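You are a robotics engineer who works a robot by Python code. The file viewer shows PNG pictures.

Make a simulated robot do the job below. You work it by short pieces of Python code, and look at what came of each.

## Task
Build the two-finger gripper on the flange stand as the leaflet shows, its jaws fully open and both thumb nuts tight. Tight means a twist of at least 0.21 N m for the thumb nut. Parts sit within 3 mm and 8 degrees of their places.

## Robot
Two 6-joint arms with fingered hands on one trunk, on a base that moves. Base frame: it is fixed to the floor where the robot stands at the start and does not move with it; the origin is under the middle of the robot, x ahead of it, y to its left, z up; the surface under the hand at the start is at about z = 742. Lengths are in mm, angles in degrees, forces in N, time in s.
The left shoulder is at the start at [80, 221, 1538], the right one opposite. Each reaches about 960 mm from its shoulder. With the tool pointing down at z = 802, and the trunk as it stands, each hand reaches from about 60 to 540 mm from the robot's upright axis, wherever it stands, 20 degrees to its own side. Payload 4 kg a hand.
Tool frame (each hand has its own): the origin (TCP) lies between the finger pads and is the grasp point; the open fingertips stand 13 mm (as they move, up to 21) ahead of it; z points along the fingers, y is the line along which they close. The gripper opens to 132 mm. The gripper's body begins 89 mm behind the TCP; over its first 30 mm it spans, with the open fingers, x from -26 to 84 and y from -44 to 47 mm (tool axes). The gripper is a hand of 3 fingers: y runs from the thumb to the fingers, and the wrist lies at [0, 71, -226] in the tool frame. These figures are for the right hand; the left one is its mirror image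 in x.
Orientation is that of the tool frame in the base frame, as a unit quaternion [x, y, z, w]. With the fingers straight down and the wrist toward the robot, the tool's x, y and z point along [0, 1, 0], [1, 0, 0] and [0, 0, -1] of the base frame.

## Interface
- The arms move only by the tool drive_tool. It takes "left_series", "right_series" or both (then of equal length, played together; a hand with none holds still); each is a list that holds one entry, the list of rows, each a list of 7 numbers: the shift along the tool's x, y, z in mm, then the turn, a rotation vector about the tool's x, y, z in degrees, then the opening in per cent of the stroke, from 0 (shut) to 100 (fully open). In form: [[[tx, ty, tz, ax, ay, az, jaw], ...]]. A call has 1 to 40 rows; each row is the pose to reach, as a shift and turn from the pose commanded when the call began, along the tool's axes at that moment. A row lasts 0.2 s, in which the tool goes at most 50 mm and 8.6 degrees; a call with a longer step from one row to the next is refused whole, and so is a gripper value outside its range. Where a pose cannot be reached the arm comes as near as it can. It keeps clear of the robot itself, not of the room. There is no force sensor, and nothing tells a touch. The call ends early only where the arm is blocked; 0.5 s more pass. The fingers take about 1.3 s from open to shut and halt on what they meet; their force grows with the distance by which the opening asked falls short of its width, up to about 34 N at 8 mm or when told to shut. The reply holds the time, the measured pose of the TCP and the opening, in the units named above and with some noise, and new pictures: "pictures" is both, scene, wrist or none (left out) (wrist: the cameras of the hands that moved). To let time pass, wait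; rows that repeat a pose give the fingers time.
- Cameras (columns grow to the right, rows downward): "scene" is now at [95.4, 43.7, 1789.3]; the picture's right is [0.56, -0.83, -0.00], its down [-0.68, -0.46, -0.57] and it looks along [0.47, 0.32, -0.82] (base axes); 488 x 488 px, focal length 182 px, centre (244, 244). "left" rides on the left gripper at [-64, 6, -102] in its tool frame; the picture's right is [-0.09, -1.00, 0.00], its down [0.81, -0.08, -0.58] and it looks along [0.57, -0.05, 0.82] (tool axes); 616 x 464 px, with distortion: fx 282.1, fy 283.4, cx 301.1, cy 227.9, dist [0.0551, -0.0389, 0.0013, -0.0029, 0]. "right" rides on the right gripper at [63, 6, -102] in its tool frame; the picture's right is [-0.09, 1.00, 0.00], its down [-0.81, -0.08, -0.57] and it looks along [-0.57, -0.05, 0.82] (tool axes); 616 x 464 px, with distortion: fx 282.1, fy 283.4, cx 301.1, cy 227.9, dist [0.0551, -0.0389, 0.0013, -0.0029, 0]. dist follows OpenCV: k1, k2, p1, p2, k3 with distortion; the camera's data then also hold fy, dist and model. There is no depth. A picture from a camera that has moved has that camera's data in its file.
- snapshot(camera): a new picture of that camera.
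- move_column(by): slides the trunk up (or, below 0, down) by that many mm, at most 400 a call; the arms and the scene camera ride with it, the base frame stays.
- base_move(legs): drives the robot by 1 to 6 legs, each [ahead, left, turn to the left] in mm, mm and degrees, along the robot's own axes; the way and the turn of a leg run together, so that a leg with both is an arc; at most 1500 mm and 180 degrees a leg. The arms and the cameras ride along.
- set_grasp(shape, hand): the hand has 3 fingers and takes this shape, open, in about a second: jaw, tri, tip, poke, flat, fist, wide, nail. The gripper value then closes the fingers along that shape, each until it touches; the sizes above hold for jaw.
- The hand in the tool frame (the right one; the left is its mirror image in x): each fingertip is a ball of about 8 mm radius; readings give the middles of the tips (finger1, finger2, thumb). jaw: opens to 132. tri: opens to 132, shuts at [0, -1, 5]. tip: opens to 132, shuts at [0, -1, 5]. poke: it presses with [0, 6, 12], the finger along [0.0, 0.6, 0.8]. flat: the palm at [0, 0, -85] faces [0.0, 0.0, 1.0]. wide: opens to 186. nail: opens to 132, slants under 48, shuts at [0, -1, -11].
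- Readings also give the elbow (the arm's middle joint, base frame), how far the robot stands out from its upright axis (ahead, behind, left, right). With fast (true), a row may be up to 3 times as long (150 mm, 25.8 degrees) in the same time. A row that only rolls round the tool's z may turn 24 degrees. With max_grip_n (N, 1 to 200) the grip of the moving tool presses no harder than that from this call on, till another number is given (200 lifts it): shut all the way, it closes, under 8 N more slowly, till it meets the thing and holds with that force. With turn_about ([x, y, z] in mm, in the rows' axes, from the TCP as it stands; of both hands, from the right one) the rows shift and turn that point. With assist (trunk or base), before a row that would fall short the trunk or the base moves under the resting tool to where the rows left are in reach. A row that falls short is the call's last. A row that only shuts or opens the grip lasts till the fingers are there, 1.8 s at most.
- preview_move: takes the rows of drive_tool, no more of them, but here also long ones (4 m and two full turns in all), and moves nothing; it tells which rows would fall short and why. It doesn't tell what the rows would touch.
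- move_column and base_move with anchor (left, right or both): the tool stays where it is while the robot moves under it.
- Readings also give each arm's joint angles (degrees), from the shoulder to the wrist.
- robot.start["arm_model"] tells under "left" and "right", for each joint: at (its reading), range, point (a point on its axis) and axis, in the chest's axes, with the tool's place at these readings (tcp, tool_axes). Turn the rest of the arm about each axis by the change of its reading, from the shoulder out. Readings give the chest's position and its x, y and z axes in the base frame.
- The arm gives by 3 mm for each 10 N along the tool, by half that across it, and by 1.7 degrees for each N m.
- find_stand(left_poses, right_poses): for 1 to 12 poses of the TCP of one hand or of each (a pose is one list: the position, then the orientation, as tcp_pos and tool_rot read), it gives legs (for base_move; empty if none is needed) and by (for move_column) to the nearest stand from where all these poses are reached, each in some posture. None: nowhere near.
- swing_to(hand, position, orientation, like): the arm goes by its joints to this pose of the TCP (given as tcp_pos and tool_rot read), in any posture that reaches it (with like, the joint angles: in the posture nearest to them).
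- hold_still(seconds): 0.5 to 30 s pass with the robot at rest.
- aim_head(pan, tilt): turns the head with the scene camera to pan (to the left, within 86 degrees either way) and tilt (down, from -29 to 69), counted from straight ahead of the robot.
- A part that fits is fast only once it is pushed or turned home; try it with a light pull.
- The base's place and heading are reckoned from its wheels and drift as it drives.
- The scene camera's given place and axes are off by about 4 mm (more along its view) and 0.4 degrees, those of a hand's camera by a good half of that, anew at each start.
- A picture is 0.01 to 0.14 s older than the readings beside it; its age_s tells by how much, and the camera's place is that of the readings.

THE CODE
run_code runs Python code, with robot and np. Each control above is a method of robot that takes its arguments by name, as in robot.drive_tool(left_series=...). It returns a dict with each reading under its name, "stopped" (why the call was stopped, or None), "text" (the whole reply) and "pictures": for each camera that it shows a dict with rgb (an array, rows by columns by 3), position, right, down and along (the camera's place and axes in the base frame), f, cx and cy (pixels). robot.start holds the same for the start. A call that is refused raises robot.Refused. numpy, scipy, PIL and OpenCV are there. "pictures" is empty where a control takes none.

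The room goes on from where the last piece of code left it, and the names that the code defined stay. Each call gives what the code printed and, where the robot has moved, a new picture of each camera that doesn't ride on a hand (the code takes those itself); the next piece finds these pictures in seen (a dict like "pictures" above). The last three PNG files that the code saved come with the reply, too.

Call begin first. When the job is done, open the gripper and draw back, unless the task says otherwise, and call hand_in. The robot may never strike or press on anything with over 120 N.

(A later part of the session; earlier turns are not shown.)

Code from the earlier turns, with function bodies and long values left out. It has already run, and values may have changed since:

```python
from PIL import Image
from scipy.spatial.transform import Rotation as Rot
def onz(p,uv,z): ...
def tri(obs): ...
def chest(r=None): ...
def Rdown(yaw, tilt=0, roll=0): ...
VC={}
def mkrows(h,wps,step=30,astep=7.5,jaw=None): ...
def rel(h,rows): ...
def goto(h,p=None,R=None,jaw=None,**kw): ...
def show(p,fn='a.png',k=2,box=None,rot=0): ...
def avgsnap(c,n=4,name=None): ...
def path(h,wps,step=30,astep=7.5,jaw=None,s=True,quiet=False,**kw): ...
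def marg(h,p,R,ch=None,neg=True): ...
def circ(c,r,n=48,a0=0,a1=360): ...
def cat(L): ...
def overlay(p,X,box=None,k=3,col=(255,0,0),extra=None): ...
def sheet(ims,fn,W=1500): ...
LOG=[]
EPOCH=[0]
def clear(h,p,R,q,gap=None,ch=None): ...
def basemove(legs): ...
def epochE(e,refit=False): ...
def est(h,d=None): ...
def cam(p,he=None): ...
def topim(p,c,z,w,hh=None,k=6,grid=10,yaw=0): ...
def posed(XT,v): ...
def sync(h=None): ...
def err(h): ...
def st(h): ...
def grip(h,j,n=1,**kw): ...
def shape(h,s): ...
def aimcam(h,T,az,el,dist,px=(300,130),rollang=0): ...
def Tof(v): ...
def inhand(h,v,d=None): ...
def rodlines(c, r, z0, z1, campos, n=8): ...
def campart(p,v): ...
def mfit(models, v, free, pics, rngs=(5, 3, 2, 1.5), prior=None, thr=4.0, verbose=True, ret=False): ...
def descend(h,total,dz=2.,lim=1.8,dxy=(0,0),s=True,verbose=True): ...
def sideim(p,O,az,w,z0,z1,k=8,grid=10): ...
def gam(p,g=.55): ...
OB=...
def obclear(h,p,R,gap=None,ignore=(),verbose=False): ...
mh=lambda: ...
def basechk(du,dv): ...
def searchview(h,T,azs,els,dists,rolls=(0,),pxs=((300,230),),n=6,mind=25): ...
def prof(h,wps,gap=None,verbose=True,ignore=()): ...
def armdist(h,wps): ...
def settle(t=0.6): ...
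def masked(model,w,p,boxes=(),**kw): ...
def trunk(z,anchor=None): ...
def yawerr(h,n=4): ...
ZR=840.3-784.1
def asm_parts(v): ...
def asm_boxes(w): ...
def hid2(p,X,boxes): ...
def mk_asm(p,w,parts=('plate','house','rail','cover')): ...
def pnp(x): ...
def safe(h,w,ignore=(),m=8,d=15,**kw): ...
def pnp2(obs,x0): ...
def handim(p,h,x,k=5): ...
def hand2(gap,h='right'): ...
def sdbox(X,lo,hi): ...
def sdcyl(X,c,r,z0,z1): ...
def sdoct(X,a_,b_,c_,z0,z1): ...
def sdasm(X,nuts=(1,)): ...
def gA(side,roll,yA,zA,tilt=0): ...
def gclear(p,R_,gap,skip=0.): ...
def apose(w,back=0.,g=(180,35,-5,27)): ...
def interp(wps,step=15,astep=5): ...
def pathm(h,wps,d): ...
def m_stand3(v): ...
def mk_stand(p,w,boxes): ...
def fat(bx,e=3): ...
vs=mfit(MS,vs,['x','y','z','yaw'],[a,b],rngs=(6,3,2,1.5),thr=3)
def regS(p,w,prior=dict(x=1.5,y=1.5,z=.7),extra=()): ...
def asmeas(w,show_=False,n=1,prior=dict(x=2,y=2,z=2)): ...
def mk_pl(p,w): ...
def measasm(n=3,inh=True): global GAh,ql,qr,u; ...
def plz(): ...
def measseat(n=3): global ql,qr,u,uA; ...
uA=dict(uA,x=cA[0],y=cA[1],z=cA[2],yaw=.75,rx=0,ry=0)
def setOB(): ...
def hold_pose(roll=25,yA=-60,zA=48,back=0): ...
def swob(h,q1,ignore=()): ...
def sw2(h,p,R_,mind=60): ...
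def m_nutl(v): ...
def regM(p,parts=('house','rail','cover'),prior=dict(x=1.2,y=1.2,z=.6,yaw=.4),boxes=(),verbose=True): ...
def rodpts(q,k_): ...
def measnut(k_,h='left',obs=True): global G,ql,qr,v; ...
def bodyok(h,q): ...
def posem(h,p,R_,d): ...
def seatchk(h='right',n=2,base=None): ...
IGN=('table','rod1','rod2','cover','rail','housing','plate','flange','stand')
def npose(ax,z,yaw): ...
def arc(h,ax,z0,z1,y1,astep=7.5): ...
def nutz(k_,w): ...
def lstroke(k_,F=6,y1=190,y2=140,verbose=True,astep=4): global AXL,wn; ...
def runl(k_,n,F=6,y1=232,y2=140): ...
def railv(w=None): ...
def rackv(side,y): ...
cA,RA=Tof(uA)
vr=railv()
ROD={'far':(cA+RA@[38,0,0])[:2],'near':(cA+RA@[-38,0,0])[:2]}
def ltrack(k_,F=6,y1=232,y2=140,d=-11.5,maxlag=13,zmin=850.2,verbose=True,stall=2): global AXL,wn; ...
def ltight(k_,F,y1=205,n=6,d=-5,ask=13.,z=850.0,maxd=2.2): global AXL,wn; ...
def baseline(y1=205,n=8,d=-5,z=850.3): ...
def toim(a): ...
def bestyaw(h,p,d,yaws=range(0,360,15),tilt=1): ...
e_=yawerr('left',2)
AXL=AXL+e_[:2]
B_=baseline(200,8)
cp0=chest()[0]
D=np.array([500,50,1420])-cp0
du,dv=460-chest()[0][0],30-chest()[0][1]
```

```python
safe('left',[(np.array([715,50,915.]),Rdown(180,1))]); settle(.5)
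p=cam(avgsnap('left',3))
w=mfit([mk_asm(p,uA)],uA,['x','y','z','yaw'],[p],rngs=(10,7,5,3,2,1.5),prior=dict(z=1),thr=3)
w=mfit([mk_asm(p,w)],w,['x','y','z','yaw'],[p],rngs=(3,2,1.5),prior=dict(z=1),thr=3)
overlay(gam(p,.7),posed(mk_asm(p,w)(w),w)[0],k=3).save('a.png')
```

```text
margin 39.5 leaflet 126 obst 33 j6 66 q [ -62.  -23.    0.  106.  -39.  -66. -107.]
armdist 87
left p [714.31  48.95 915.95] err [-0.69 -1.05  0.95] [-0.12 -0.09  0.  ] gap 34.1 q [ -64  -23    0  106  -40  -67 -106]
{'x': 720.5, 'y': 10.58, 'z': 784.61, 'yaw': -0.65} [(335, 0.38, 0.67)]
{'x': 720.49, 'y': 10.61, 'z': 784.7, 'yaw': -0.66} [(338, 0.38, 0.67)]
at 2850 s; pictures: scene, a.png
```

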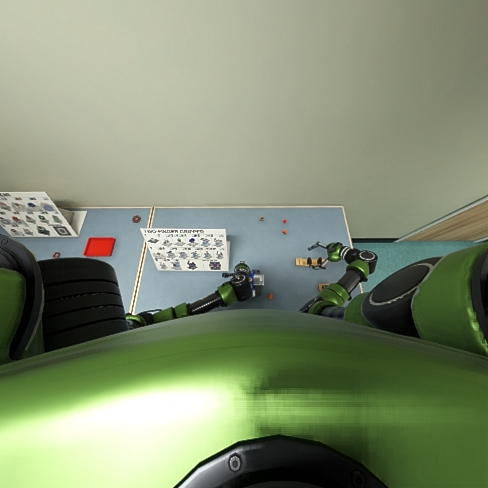

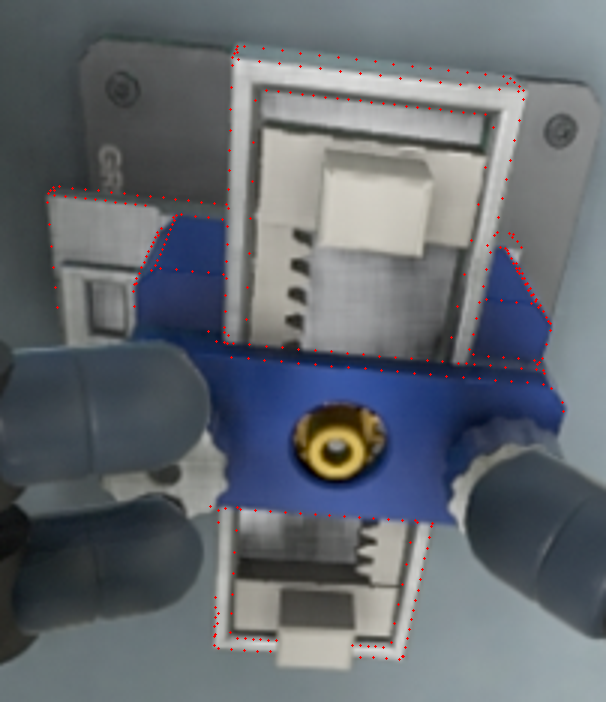

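```python
def reloc(w,z=False):
    global uA,cA,RA,vs,vr
    dx,dy,dyaw=w['x']-uA['x'],w['y']-uA['y'],w['yaw']-uA['yaw']; dz=w['z']-uA['z'] if z else 0
    uA=dict(uA,x=w['x'],y=w['y'],z=uA['z']+dz,yaw=w['yaw']); cA,RA=Tof(uA); vs=dict(vs,x=vs['x']+dx,y=vs['y']+dy,z=vs['z']+dz); vr=railv()
    for k,s_ in (('far',38),('near',-38)): ROD[k]=(cA+RA@[s_,0,0])[:2]
    for k in OB: o=OB[k]; OB[k]=(o[0]+dx,o[1]+dx,o[2]+dy,o[3]+dy,o[4])
    setOB(); print('uA',{k:round(v_,2) for k,v_ in uA.items()})
reloc(w)
safe('left',[(np.array([720,5,885.]),Rdown(180,1))],ignore=IGN); settle(.5)
p=regM(cam(avgsnap('left',4)))
ZC=uA['z']+ZR+8.1; print(ZC)
sheet([topim(gam(p,.6),cA,ZC,18,k=20,grid=3),topim(gam(p,.7),cA,849.7,18,k=20,grid=3)],'a.png',1900)
```

```text
uA {'x': 720.49, 'y': 10.61, 'z': 783.9, 'yaw': -0.66, 'rx': 0, 'ry': 0, 't': 13.3}
margin 41.2 leaflet 129 obst 37 j6 66 q [ -66.  -16.    0.   95.  -41.  -66. -102.]
armdist 119
left p [720.     6.38 883.44] err [ 0.    1.38 -1.56] [ 0.21 -0.01  0.05] gap 34.1 q [ -67  -16    0   95  -41  -67 -101]
regM left [-0.33 -0.01 -0.31] 0.34 227
848.1999999999999
at 2851 s; pictures: scene, a.png
```

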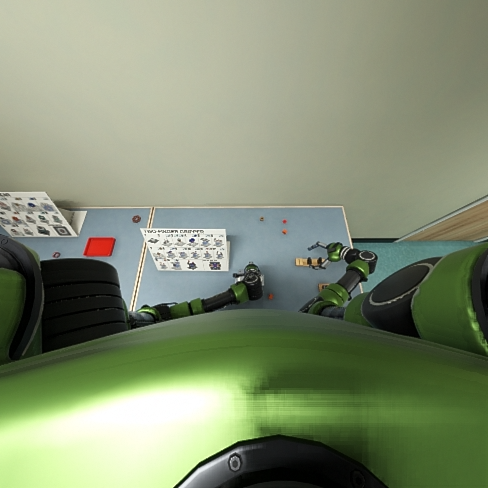

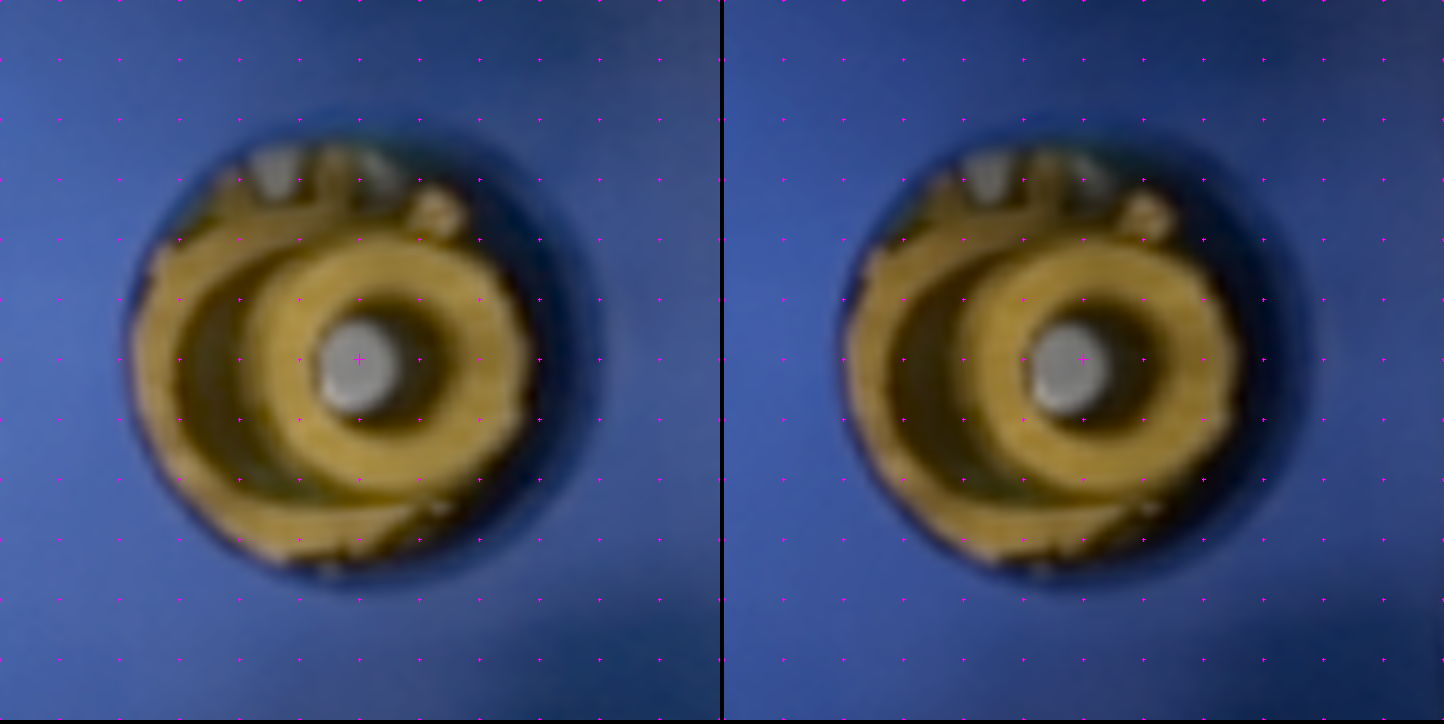

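```python
T=np.r_[cA[:2],855.]
out=searchview('left',T,azs=(90,110,125,140),els=(10,20,30),dists=(190,220),rolls=(0,-20,20),pxs=((300,230),(300,160)),n=0,mind=20)
res=[]
for mg,key,P,R_,q in out:
    m2,q2=marg('left',P+[0,0,200],R_)
    if m2>3 and np.abs(q2-q).max()<70: res.append((min(mg,round(m2)),key,P,R_,q,q2))
res.sort(key=lambda x:-x[0])
for x in res[:14]: print(x[0],x[1],x[2].round(),x[4].round(),x[5].round())
print(len(out),len(res))
```

```text
11 (110, 20, 190, 20, (300, 160)) [694.  66. 900.] [ -73.  -39.    0.   91. -102.  -46.   -7.] [-72. -55.   0. 133. -77. -46. -43.]
11 (110, 20, 220, 20, (300, 230)) [689. 103. 883.] [-80. -40.   0.  95. -82. -55. -29.] [-80. -55.   0. 136. -67. -61. -59.]
11 (125, 20, 190, 0, (300, 160)) [687.  62. 900.] [-90. -37.   0.  96. -66. -68.  -6.] [-90. -49.   0. 136. -59. -81. -31.]
10 (110, 10, 190, 20, (300, 160)) [692.  73. 888.] [ -77.  -36.    0.   80. -114.  -56.   14.] [-75. -56.   0. 125. -95. -48. -17.]
10 (110, 20, 190, 0, (300, 160)) [702.  69. 900.] [-40. -39.   0.  97. -92. -14. -19.] [-39. -53.   0. 137. -28. -29. -86.]
10 (140, 20, 190, -20, (300, 160)) [679.  57. 898.] [-92. -35.   0.  99. -47. -75.  10.] [-92. -45.   0. 137. -46. -95. -11.]
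10 (125, 30, 190, 20, (300, 160)) [686.  50. 910.] [-96. -33.   0.  98. -68. -79. -28.] [-96. -42.   0. 137. -66. -91. -55.]
9 (110, 30, 190, 20, (300, 230)) [700.  72. 885.] [-74. -35.   0.  99. -70. -54. -53.] [-74. -45.   0. 138. -55. -67. -83.]
9 (110, 20, 190, -20, (300, 160)) [708.  72. 898.] [ -19.  -37.    0.   99.   19.  -18. -126.] [ -19.  -48.    0.  138.    9.  -45. -114.]
9 (110, 10, 220, 20, (300, 230)) [688. 106. 866.] [-96. -38.   0.  85. -85. -67.  -7.] [-95. -57.   0. 128. -76. -70. -33.]
8 (110, 30, 190, 20, (300, 160)) [697.  58. 910.] [-72. -39.   0. 100. -84. -44. -34.] [-71. -51.   0. 139. -60. -52. -69.]
8 (125, 20, 190, -20, (300, 160)) [693.  66. 898.] [-61. -39.   0. 100. -55. -41. -17.] [-60. -51.   0. 139. -38. -59. -43.]
8 (90, 30, 190, -20, (300, 160)) [730.  64. 908.] [ -17.  -29.    0.  103.   23.  -39. -149.] [ -17.  -33.    0.  139.   15.  -70. -136.]
8 (125, 20, 220, 0, (300, 230)) [664.  90. 883.] [-89. -38.   0. 101. -54. -70. -22.] [-88. -49.   0. 139. -50. -87. -45.]
65 35
at 2851 s; pictures: none, as the robot has not moved
```

```python
P,R_=aimcam('left',T,110,22,255,(300,230),20); print(P,marg('left',P,R_),marg('left',P+[0,0,190],R_))
safe('left',[(np.array([705,70,925.]),Rdown(180,1)),(P+[0,0,15],R_),(P,R_)],d=30)
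PLo=(P,R_)
shape('right','nail'); grip('right',60/1.32)
Pb=np.array([900,-200,960.]); Rb=Rdown(240,1); print(posem('right',Pb,Rb,np.zeros(3)))
print(prof('right',[(Pb,Rb)]),armdist('right',[(Pb,Rb)]))
```

```text
[678.5  132.07 899.74] (np.float64(16.114060455905587), array([ 87.89, -49.89,   0.  , 100.77,  61.09, -83.96,  81.9 ])) (np.float64(5.7777823762131675), array([-91.15, -60.22,   0.  , 138.5 , -66.19, -71.3 , -53.02]))
margin 14.9 leaflet 128 obst 6 j6 48 q [-92. -45.   0. 101. -75. -64. -30.]
armdist 126
left p [678.41 134.53 900.58] err [-0.1   2.45  0.84] [-0.31  0.31  0.18] gap 34.1 q [-97 -45   0 101 -72 -68 -29]
(np.float64(34.026863731666595), array([ 12.42,  -7.37,   0.  , 100.55,  39.12, -80.97, 105.72]))
margin 31.9 leaflet 246 obst 103 j6 81 q [ 12.  -7.   0. 101.  39. -81. 106.]
127.62977119107984 310.59393675082873
at 2858 s; pictures: scene
```

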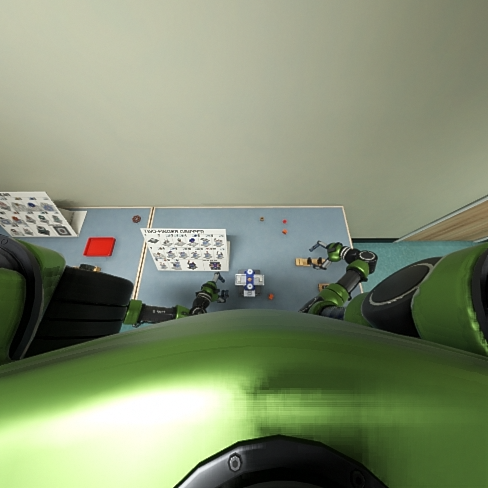

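```python
safe('right',[(Pb,Rb),(np.array([1000,-130,1040.]),Rdown(240,1))])
trunk(1390,'left')
safe('right',[(np.array([1110,-70,830.]),Rdown(240,1))]); settle(.5)
p=cam(avgsnap('right',3)); show(gam(p,.7),'a.png',2)
```

```text
margin 31.9 leaflet 146 obst 103 j6 81 q [  0.   7.   0.  98.  35. -83. 123.]
armdist 311
right p [1002.28 -128.42 1039.49] err [ 2.28  1.58 -0.51] [-0.13  0.27 -0.16] gap 60.3 q [  0   7   0  98  35 -83 123]
chest [ 461.43   29.64 1575.1 ] [-828.0, 12.0] epoch 32
left p [680.06 135.26 900.61] err [0. 0. 0.] [ 0. -0. -0.] gap 34.1 q [-96 -46   0 102 -72 -68 -30]
right p [1002.46 -127.36 1020.93] err [0. 0. 0.] [-0.  0.  0.] gap 60.3 q [  0   7   0  96  35 -81 121]
epoch 32 3 [ 459.7    28.5  1575.76]
out of reach at [1097.  -77.  854.]
Traceback (most recent call last):
  File "code348", line 4, in <module>
    safe('right',[(np.array([1110,-70,830.]),Rdown(240,1))]); settle(.5)
    ~~~~^^^^^^^^^^^^^^^^^^^^^^^^^^^^^^^^^^^^^^^^^^^^^^^^^^^^
  File "code263", line 2, in safe
    s_=prof(h,w,ignore=ignore); d_=armdist(h,w); print('armdist',round(d_)); assert s_>m and d_>d,(s_,d_)
                                   ~~~~~~~^^^^^
  File "code152", line 7, in armdist
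    q=min(ika(h,p,R),key=lambda x:np.abs(x[1]-q).max())[1]; X,r=spheres(h,p,R,q,LAST[h+'_finger_gap']); m=min(m,(np.linalg.norm(X[:,None]-Y[None],axis=2)-r[:,None]-ry[None]).min())
      ~~~^^^^^^^^^^^^^^^^^^^^^^^^^^^^^^^^^^^^^^^^^^^^^^
ValueError: min() iterable argument is empty
at 2865 s; pictures: scene
```

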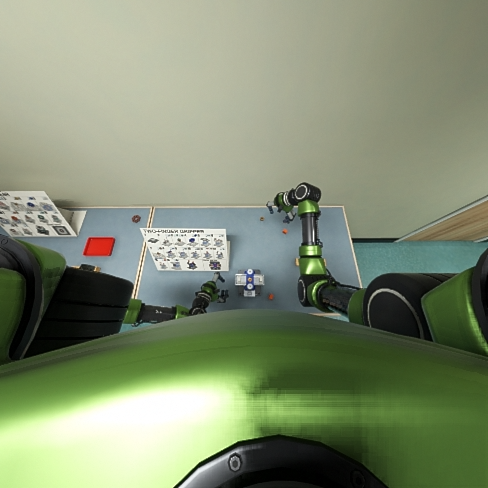

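```python
print([ (d['time'],d['stopped'],d['chest position'],d['trunk travel left (down, up)']) for d in LOG[-4:]])
print([k for k in LOG[-2] if k not in LOG[-1]], {k:LOG[-2][k] for k in LOG[-2] if k not in LOG[-1]})
sync('left')
for P2,R2 in [(np.array([700,130,1085.]),Rdown(180,1)),(np.array([720,150,1090.]),Rdown(180,-25)),(np.array([720,130,1090.]),Rot.from_euler('x',-40,degrees=True).as_matrix()@Rdown(180,-10)),(np.array([680,160,1090.]),Rot.from_euler('x',-50,degrees=True).as_matrix()@Rdown(180,-20))]:
    print(marg('left',P2,R2)); print(prof('left',[(P2,R2)]))
    rows=mkrows('left',[(P2,R2)],100,20); print(robot.preview_move(left_series=[rel('left',rows)])['text'][:200])
```

```text
[(2857.9, None, [392.6, 241.2, 1579.6], [-831.0, 9.0]), (2861.5, None, [394.7, 243.3, 1579.3], [-831.0, 9.0]), (2864.1, None, [393.5, 242.8, 1575.1], [-828.0, 12.0]), (2864.9, None, [393.5, 242.8, 1575.1], [-828.0, 12.0])]
['right hand out of reach, approached as far as the arm can'] {'right hand out of reach, approached as far as the arm can': 'row 1'}
(np.float64(4.606831341025213), array([ -53.31,  -36.29,    0.  ,  142.39,  -32.06,  -80.28, -128.75]))
margin 4.6 leaflet 142 obst 72 j6 44 q [ -53.  -36.    0.  142.  -32.  -80. -129.]
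18.425032340825055
every row is in reach
left fingertips at the last pose, as now bent (base frame): [[530.0, 440.0, 1096.0], [541.0, 419.0, 1096.0], [580.0, 453.0, 1098.0]]
(np.float64(11.821472421378019), array([ -24.78,  -19.34,    0.  ,  135.18,   -6.21, -102.13, -157.45]))
jump at [683. 136. 915.] [-96. -46.   0. 102. -72. -68. -30.] [-57. -47.   0. 108. -79. -35. -48.]
-98
every row is in reach
left fingertips at the last pose, as now bent (base frame): [[544.0, 470.0, 1111.0], [556.0, 449.0, 1111.0], [591.0, 482.0, 1090.0]]
(np.float64(-5.255817631721129), array([ 11.79, -35.57,   0.  , 135.36,  42.15, -75.28, 177.26]))
jump at [683. 135. 915.] [-96. -46.   0. 102. -72. -68. -30.] [-54. -48.   0. 106. -88. -31. -39.]
-98
left hand would fall short: row 1, 2 (row 1: the arm can't take that pose from this posture; short by 65.0 mm and 11.0 degrees; another posture of the arm reaches the last pose; with assist the robot 
(np.float64(5.57320614261414), array([ 30.84, -31.64,   0.  , 128.8 ,  53.41, -98.85, 166.43]))
jump at [680. 137. 915.] [-96. -46.   0. 102. -72. -68. -30.] [-41. -48.   0. 106. -97. -19. -36.]
-98
left hand would fall short: row 1, 2, 3 (row 1: the arm can't take that pose from this posture; short by 49.0 mm and 11.0 degrees; the last pose is in reach with the trunk moved by -550.0 mm; with ass
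at 2865 s; pictures: scene
```

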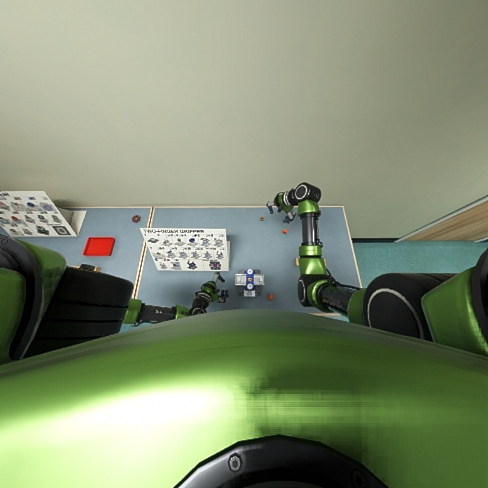

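```python
PLpark=(np.array([715,120,1080.]),Rdown(180,-12))
W_=[(np.array([700,110,950.]),Rdown(180,1)),PLpark]
print(marg('left',*PLpark)); safe('left',W_)
trunk(1390)
```

```text
(np.float64(9.044626175328347), array([ -39.59,  -25.81,    0.  ,  137.96,  -17.22,  -89.84, -143.97]))
margin 9.0 leaflet 137 obst 65 j6 44 q [ -40.  -26.    0.  138.  -17.  -90. -144.]
armdist 178
left p [ 716.54  118.21 1079.85] err [ 1.54 -1.79 -0.15] [-0.13 -0.02  0.11] gap 34.1 q [ -41  -26    0  138  -18  -90 -143]
chest [ 461.05   27.24 1393.2 ] [-643.0, 197.0] epoch 33
left p [716.05 117.25 894.61] err [0. 0. 0.] [-0.  0. -0.] gap 34.1 q [ -41  -26    0  138  -18  -90 -143]
right p [1000.61 -127.95  835.3 ] err [0. 0. 0.] [-0. -0. -0.] gap 60.3 q [  0   6   0  96  35 -81 121]
epoch 33 5 [ 458.9    27.8  1393.42]
at 2872 s; pictures: scene
```

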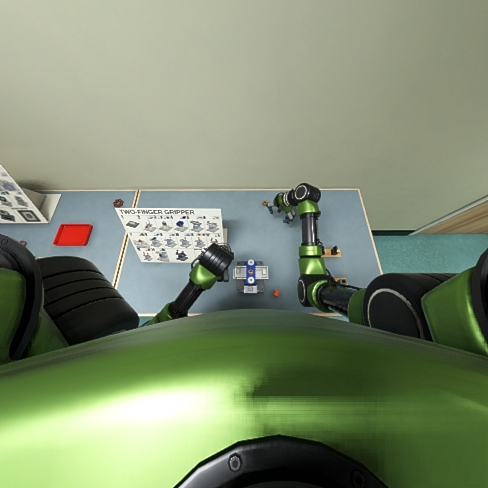

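```python
safe('right',[(np.array([1125,-70,810.]),Rdown(240,1))]); settle(.5)
p=cam(avgsnap('right',4)); PB1=p; show(gam(p,.7),'a.png',2)
```

```text
margin 35.7 leaflet 21 obst 53 j6 66 q [ -6.  29.   0.  60.  35. -66. 118.]
armdist 172
right p [1124.98  -69.04  809.89] err [-0.02  0.96 -0.11] [ 0.01  0.34 -0.04] gap 60.3 q [ -6  28   0  61  35 -67 118]
at 2874 s; pictures: scene, a.png
```

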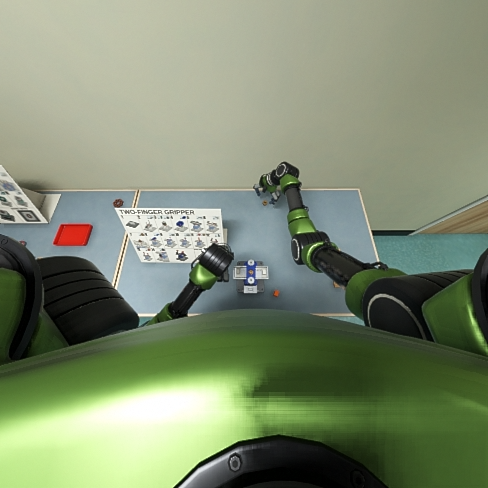

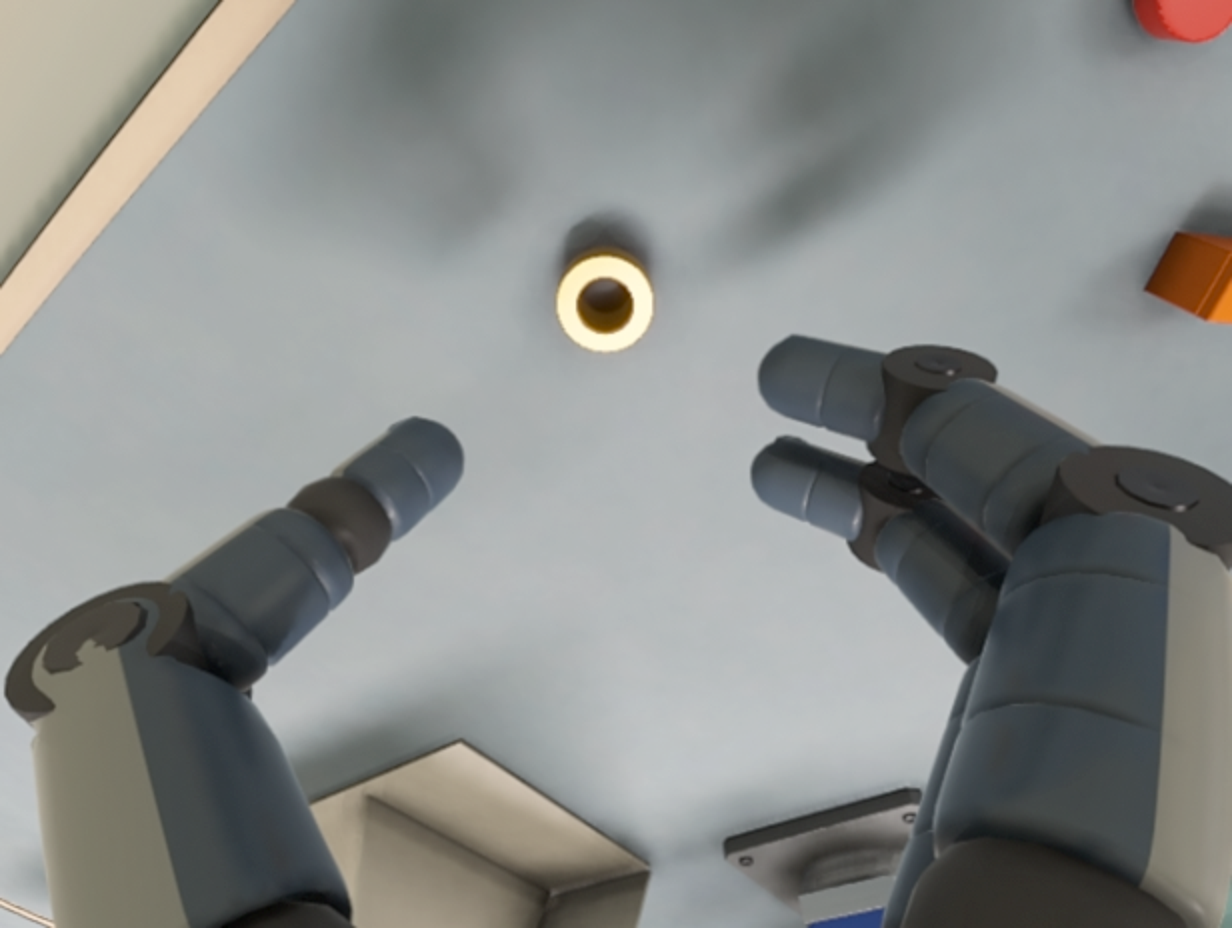

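```python
ob=onz(p,[[302.3,150.5]],756) if True else None
print(ob)
cb=np.array(ob).reshape(-1)[:3]
OB['bush']=(cb[0]-14,cb[0]+14,cb[1]-14,cb[1]+14,758); OB['cap']=(1094,1126,-238,-206,760)
out=searchview('right',np.r_[cb[:2],750],azs=(230,250,270,285,300),els=(20,25,30,40),dists=(130,160),rolls=(0,-20,20),pxs=((300,230),(300,150),(300,280)),n=0,mind=12)
out.sort(key=lambda x:(x[1][1],-x[0]))
for x in out[:14]: print(x[0],x[1],x[2].round(),x[4].round())
```

```text
[1134.26  -73.91  756.  ]
37 (250, 20, 160, -20, (300, 150)) [1116. -102.  787.] [  7.  12.   0.  62.  84. -32. 135.]
34 (270, 20, 160, -20, (300, 150)) [1127. -106.  787.] [ 11.  29.   0.  36.  87. -54. 119.]
27 (270, 20, 130, 0, (300, 150)) [1135.  -78.  778.] [  7.  35.   0.  29.  73. -45. 144.]
26 (270, 20, 160, 0, (300, 150)) [1135. -106.  788.] [ 10.  34.   0.  33.  70. -48. 146.]
43 (270, 25, 160, -20, (300, 150)) [1127. -103.  790.] [ 10.  26.   0.  45.  79. -51. 126.]
27 (250, 25, 160, -20, (300, 150)) [1117.  -99.  790.] [  5.  12.   0.  66.  70. -30. 145.]
19 (270, 25, 130, 0, (300, 150)) [1135.  -75.  778.] [  5.  31.   0.  38.  63. -44. 153.]
17 (270, 25, 160, 0, (300, 150)) [1135. -102.  791.] [  8.  30.   0.  42.  61. -47. 155.]
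40 (270, 30, 160, -20, (300, 150)) [1127.  -99.  792.] [  8.  24.   0.  52.  71. -49. 132.]
19 (285, 30, 160, -20, (300, 150)) [1134. -100.  792.] [  9.  41.   0.  21.  77. -60. 111.]
16 (250, 30, 160, -20, (300, 150)) [1119.  -95.  792.] [  3.  12.   0.  69.  57. -29. 156.]
12 (270, 30, 130, 0, (300, 150)) [1135.  -73.  778.] [  3.  29.   0.  44.  53. -43. 160.]
11 (270, 30, 160, 0, (300, 150)) [1135.  -99.  793.] [  6.  28.   0.  49.  52. -47. 161.]
44 (285, 40, 160, -20, (300, 150)) [1132.  -93.  796.] [  5.  30.   0.  46.  63. -57. 125.]
at 2874 s; pictures: none, as the robot has not moved
```

```python
P,R_=aimcam('right',np.r_[cb[:2],750],270,20,165,(300,150),-20)
safe('right',[(P+[0,0,25],R_),(P,R_)]); settle(.5)
p=cam(avgsnap('right',4)); PB2=p
sheet([Image.fromarray(gam(p,.7)['rgb']),sideim(gam(p,.7),cb,np.degrees(np.arctan2(*(p['position']-cb)[[1,0]])),22,732,768,k=22,grid=2)],'a.png',1900)
```

```text
margin 34.3 leaflet 21 obst 15 j6 54 q [ 12.  29.   0.  36.  87. -54. 119.]
armdist 177
right p [1126.93 -112.55  792.75] err [ 0.18 -1.61  3.84] [ 0.28 -0.2  -0.11] gap 60.3 q [ 12  28   0  40  86 -54 121]
at 2877 s; pictures: scene, a.png
```

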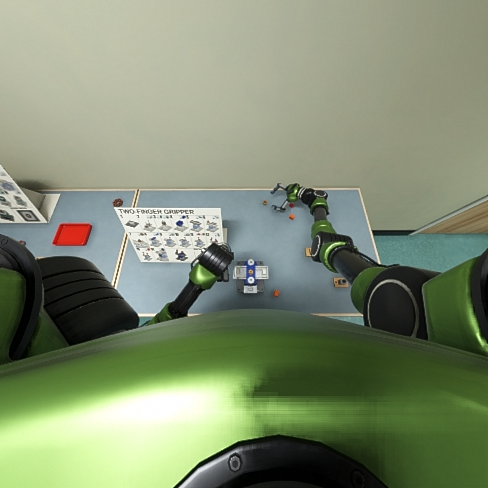

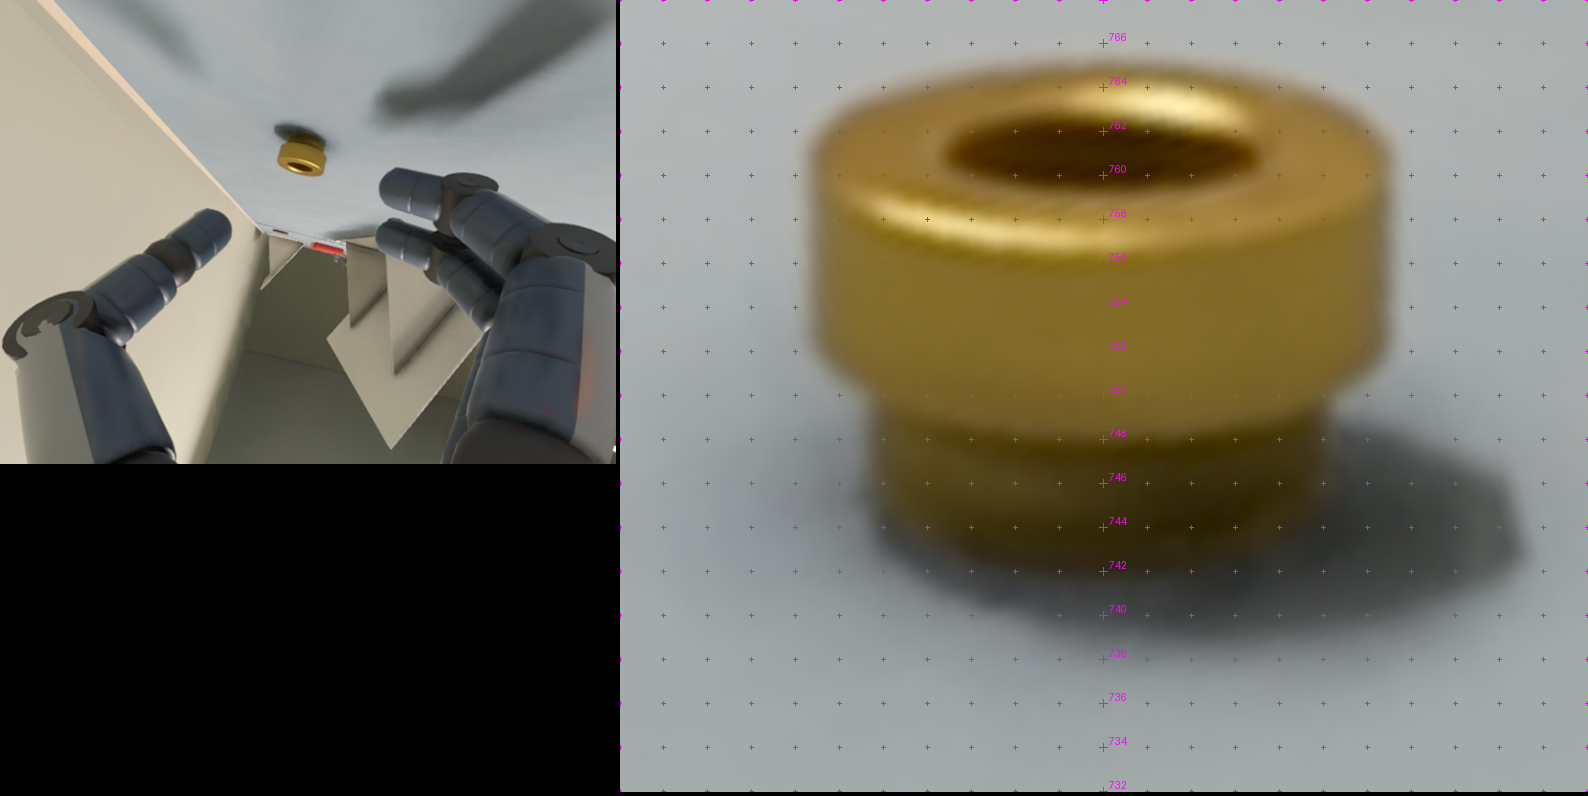

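```python
e0=err('right'); goto('right',VC['right'][0]+[0,0,25],VC['right'][1],s=False); settle(.5); st('right')
PB3=cam(avgsnap('right',3))
def arcf(c,r,cp,half=80,n=14):
    a0=np.degrees(np.arctan2(cp[1]-c[1],cp[0]-c[0])); return circ(c,r,n,a0-half,a0+half)
def m_bush(cp,low=True):
    def m(v):
        R1,R2,H1,H2,rb=v['R1'],v['R2'],v['H1'],v['H2'],v['rb']; a0=np.degrees(np.arctan2(cp[1],cp[0]))
        o=[circ([0,0,0],rb,24),circ([0,0,-.3],R1-.2,20,a0+95,a0+265),rodlines([0,0],R1,-H1+1,-1,cp,4),arcf([0,0,-H1],R1,cp)]
        if low: o+=[rodlines([0,0],R2,-H1-H2+.5,-H1-3.5,cp,3),arcf([0,0,-H1-H2],R2,cp,70)]
        return cat(o)
    return m
wb=dict(x=cb[0],y=cb[1]-3,z=759,yaw=0,rx=0,ry=0,R1=13,R2=10.5,H1=8.5,H2=7.5,rb=7.2)
X=tri([PB1,PB2],[(302.3,152.5),(301.5,167)]) if False else None
ps=[PB1,PB2,PB3]
for it in range(2):
    ms=[m_bush(campart(q,wb),low=(i>0)) for i,q in enumerate(ps)]
    wb=mfit(ms,wb,['x','y','z'] if it==0 else ['x','y','z','R1','R2','H1','H2','rb'],ps,rngs=(8,6,4,3,2,1.5) if it==0 else (3,2,1.5),thr=3)
sheet([overlay(gam(q,.7),posed(m(wb),wb)[0],k=7) for q,m in zip(ps,ms)],'a.png',1900); show(gam(PB3,.7),'b.png',1.5)
```

```text
right p [1125.54 -112.12  818.19] err [-1.21 -1.18  4.28] [ 0.34 -0.1  -0.01] gap 60.3 q [ 12  24   0  50  81 -55 130]
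right p [1125.97 -112.21  818.83] err [-0.79 -1.27  4.91] [ 0.32 -0.19 -0.01] gap 60.3 q [ 12  24   0  50  81 -55 130]
{'x': 1134.23, 'y': -74.2, 'z': 761.67} [(61, 0.7, 0.41), (80, 0.45, 0.61), (78, 0.62, 0.5)]
{'x': 1134.12, 'y': -74.38, 'z': 761.52, 'R1': 13.23, 'R2': 10.71, 'H1': 8.04, 'H2': 9.11, 'rb': 7.07} [(57, 0.64, 0.47), (82, 0.4, 0.67), (80, 0.39, 0.61)]
at 2879 s; pictures: scene, a.png, b.png
```

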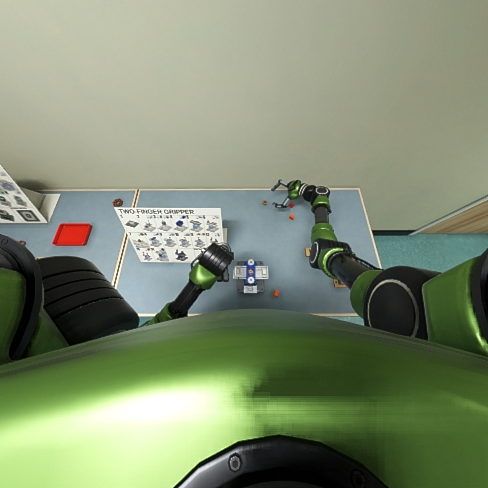

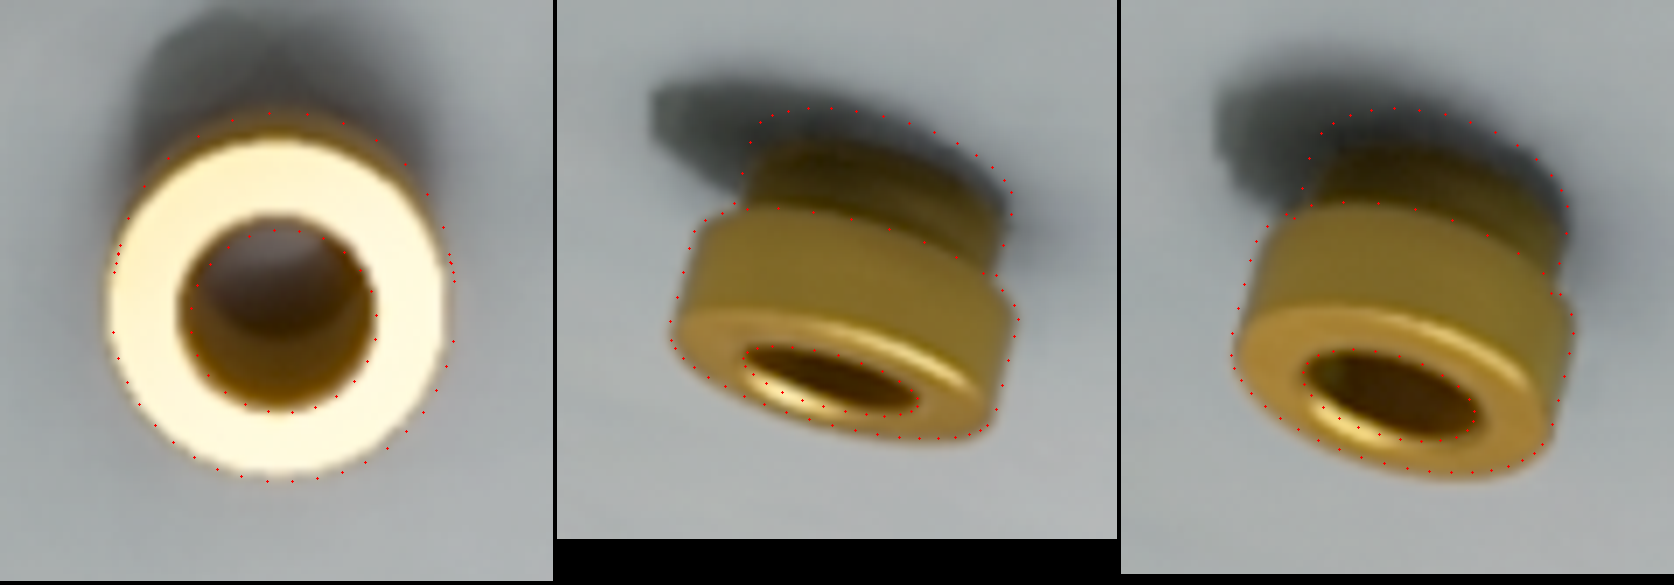

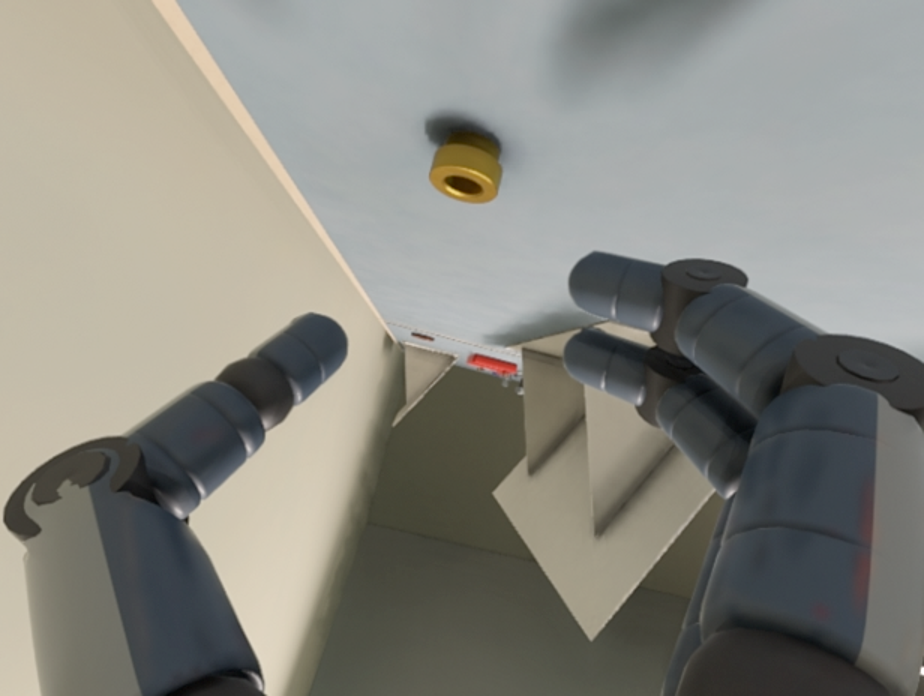

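```python
wb.update(R1=13.,R2=10.5,H1=8.,H2=7.5,rb=7.)
Rp=Rdown(222,1); print(posem('right',np.array([1134,-74,745.]),Rp,np.zeros(3)))
grip('right',40/1.32)
safe('right',[(np.array([1130,-85,815.]),Rp),(np.array([1134,-74,780.]),Rp)],ignore=('bush',)); settle(.5)
def fitbush(p,w,free=('x','y','z'),low=False,rngs=(6,4,3,2,1.5),prior=None,boxes=(),pad=-1):
    m=masked(m_bush(campart(p,w),low),w,p,boxes,pad=pad); w=mfit([m],w,list(free),[p],rngs=rngs,thr=3,prior=prior); return w,m
p=cam(avgsnap('right',3)); w,m=fitbush(p,dict(wb,z=758)); w,m=fitbush(p,w,rngs=(2,1.5)); print(inhand('right',w)[0]); overlay(gam(p,.7),posed(m(w),w)[0],k=4,box=(180,100,430,320)).save('a.png')
```

```text
(np.float64(36.124796418444106), array([ -7.13,  29.59,   0.  ,  47.58,  31.04, -46.12, 129.73]))
margin 34.7 leaflet 29 obst 23 j6 53 q [ -7.  27.   0.  57.  28. -53. 135.]
armdist 168
right p [1135.78  -74.57  779.86] err [ 1.78 -0.57 -0.14] [-0.36  0.06  0.01] gap 40.2 q [ -7  27   0  57  28 -52 134]
{'x': 1135.06, 'y': -74.91, 'z': 763.99} [(65, 0.76, 0.46)]
{'x': 1135.03, 'y': -74.88, 'z': 763.91} [(65, 0.77, 0.46)]
[ 0.06  1.   15.44]
at 2884 s; pictures: scene, a.png
```

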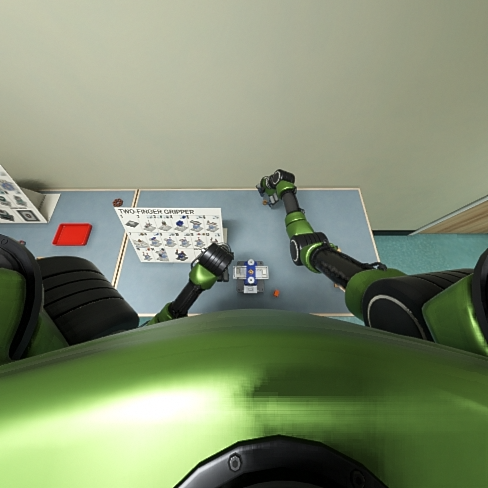

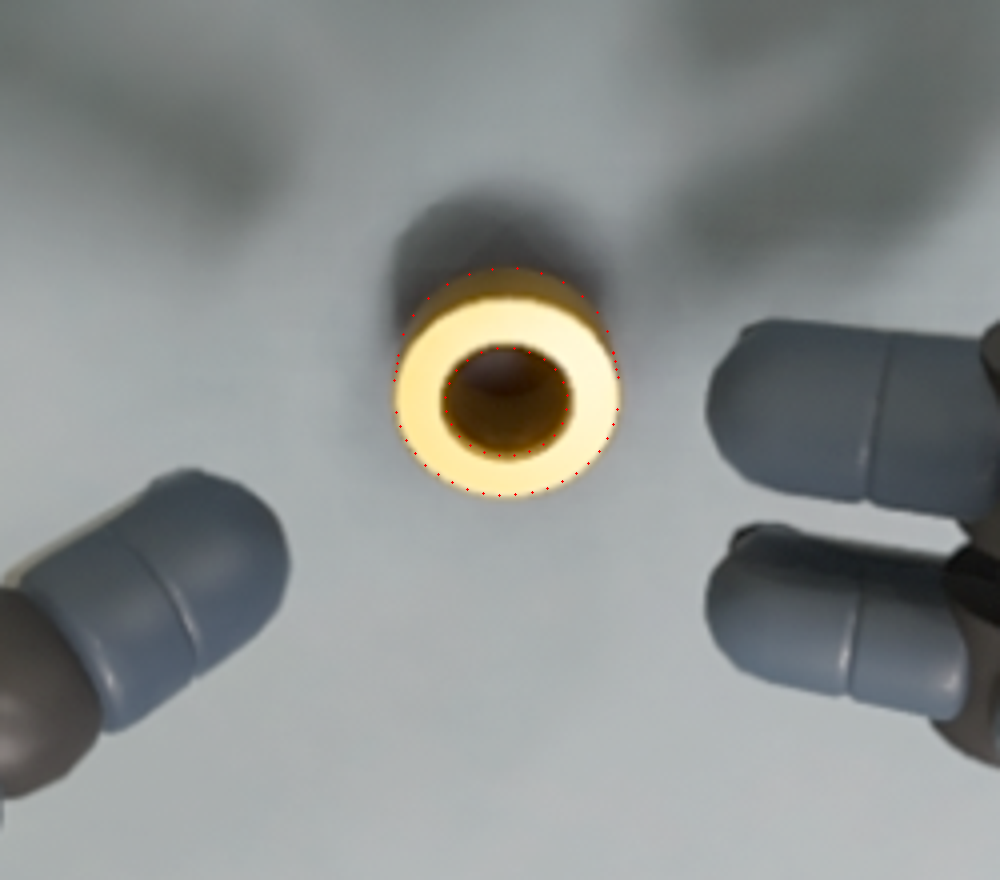

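```python
PB4=p; sync('right'); p_,R_=VC['right']; goto('right',p_-[0,0,20],R_,s=False,step=5); settle(.5)
PB5=cam(avgsnap('right',3))
ms=[masked(m_bush(campart(q,w),False),w,q,pad=-1) for q in (PB4,PB5)]
w=mfit(ms,w,['x','y','z','R1','rb'],[PB4,PB5],rngs=(4,3,2,1.5),thr=3); off=inhand('right',w)[0]; print(off)
overlay(gam(PB5,.7),posed(ms[1](w),w)[0],k=4,box=(180,100,430,320)).save('a.png')
```

```text
right p [1135.09  -73.53  761.08] err [-0.47  0.74  1.72] [-0.06 -0.05  0.09] gap 40.2 q [ -7  28   0  52  29 -49 132]
{'x': 1135.78, 'y': -74.58, 'z': 764.32, 'R1': 12.92, 'rb': 7.65} [(62, 0.87, 0.34), (65, 0.22, 0.85)]
[ 1.02  0.38 -3.12]
at 2885 s; pictures: scene, a.png
```

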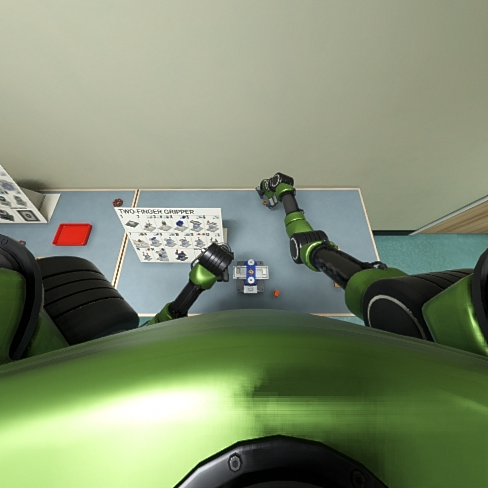

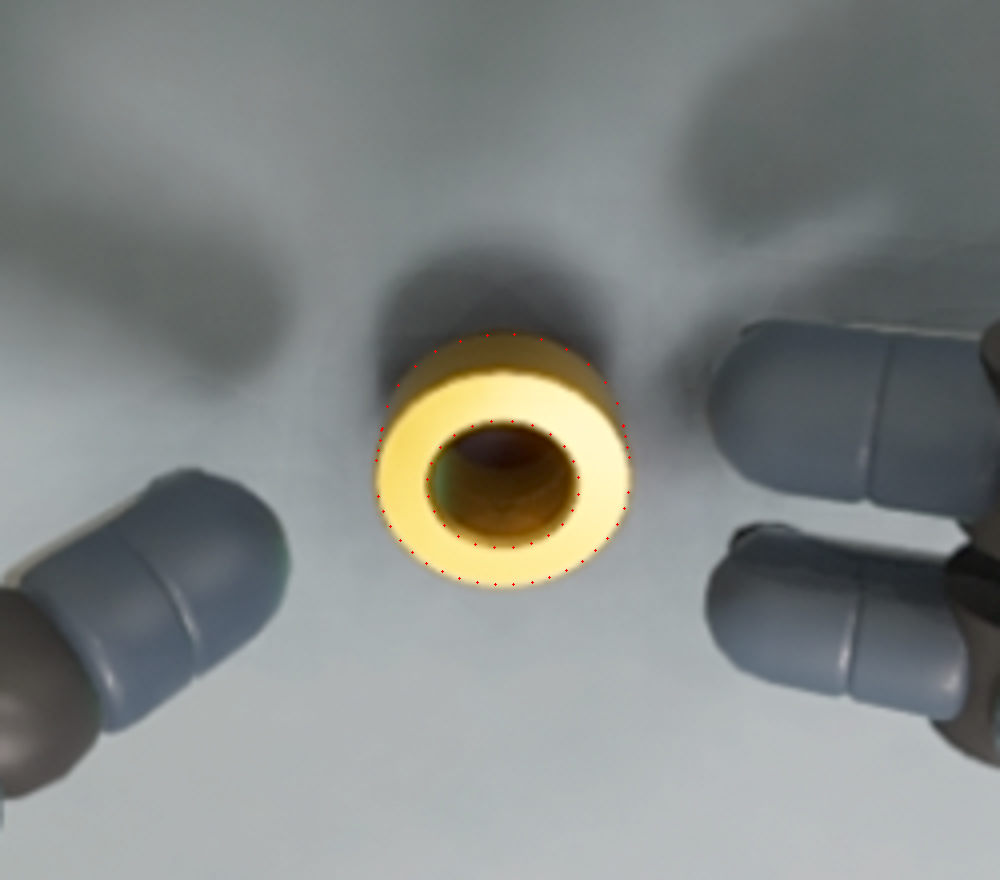

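```python
sync('right'); ok=descend('right',24,1.5,1.9,dxy=(0,0),s=False)
p=cam(avgsnap('right',3)); w2,m=fitbush(p,w,rngs=(3,2,1.5)); print(inhand('right',w2)[0]); overlay(gam(p,.7),posed(m(w2),w2)[0],k=4,box=(180,100,430,320)).save('a.png')
```

```text
down 1.5 z 758.57 err [-0.73  0.73 -1.13] [-0.05  0.07  0.04] 40.2
down 3.0 z 756.7 err [-0.75  0.86 -1.5 ] [ 0.    0.06 -0.04] 40.2
down 4.5 z 755.57 err [-1.04  0.01 -1.13] [0.03 0.06 0.01] 40.2
down 6.0 z 754.19 err [-0.82 -0.15 -1.01] [-0.    0.03 -0.01] 40.2
down 7.5 z 752.43 err [-0.52  0.95 -1.27] [-0.02  0.07  0.09] 40.2
down 9.0 z 750.46 err [-0.52 -0.21 -1.75] [-0.06  0.06  0.1 ] 40.2
down 10.5 z 749.36 err [ 0.14  1.16 -1.35] [0.03 0.09 0.04] 40.2
down 12.0 z 746.98 err [-0.54 -0.32 -2.22] [-0.07  0.11 -0.01] 40.2
down 13.5 z 746.92 err [ 0.04  0.85 -0.78] [-0.03  0.    0.05] 40.2
down 15.0 z 744.86 err [-0.08  1.13 -1.34] [0.04 0.06 0.01] 40.2
down 16.5 z 742.75 err [-1.09 -0.05 -1.95] [ 0.04  0.07 -0.06] 40.2
down 18.0 z 743.22 err [-0.26  1.14  0.02] [ 0.23 -0.18  0.05] 39.4
down 19.5 z 742.84 err [-0.31  0.5   1.14] [ 0.13 -0.09  0.06] 40.3
down 21.0 z 742.62 err [-0.42  0.94  2.42] [ 0.24 -0.19  0.07] 40.4
{'x': 1134.95, 'y': -74.82, 'z': 763.26} [(64, 0.13, 0.94)]
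[  1.69   1.12 -20.65]
at 2903 s; pictures: scene, a.png
```

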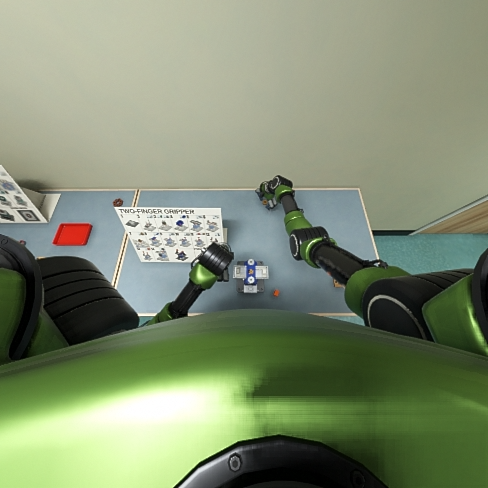

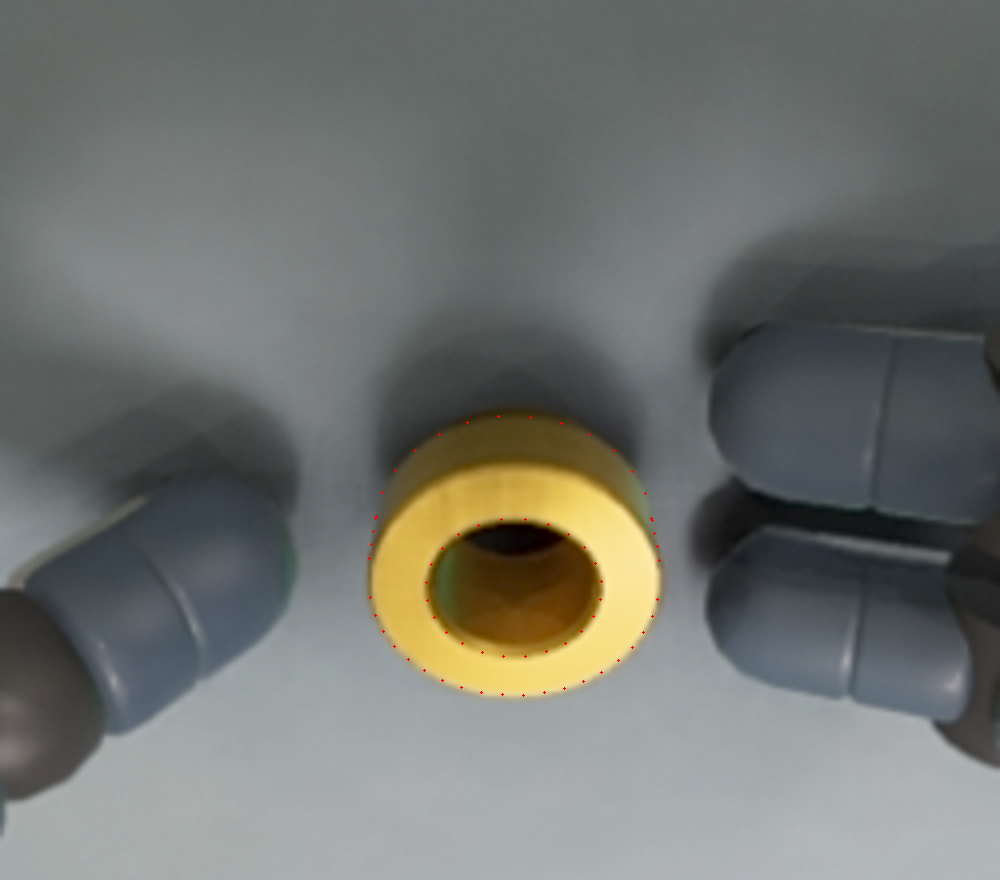

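```python
w3,m=fitbush(p,dict(w2,z=760.6),free=('x','y','R1','rb'),rngs=(3,2,1.5)); off=inhand('right',w3)[0]; print(off)
p_,R_=VC['right']; d=R_@np.array([off[0],off[1]-1.2,0]); goto('right',p_+[d[0],d[1],3.7+3.2],R_,s=False,step=2); settle(.5); st('right')
p=cam(avgsnap('right',2)); w3,m=fitbush(p,w3,free=('x','y'),rngs=(3,2,1.5)); print(inhand('right',w3)[0])
```

```text
{'x': 1133.68, 'y': -73.16, 'R1': 13.37, 'rb': 7.95} [(63, 0.15, 0.95)]
[ -0.41   1.   -18.  ]
right p [1135.34  -73.37  745.96] err [ 0.03 -0.26 -1.14] [ 0.04 -0.04 -0.03] gap 45.5 q [ -7  29   0  48  31 -46 130]
right p [1134.63  -72.54  745.21] err [-0.68  0.57 -1.89] [0.02 0.06 0.06] gap 40.6 q [ -7  29   0  48  31 -46 130]
{'x': 1133.97, 'y': -72.72} [(65, 0.22, 0.91)]
[ -0.25   0.39 -15.4 ]
at 2905 s; pictures: scene
```

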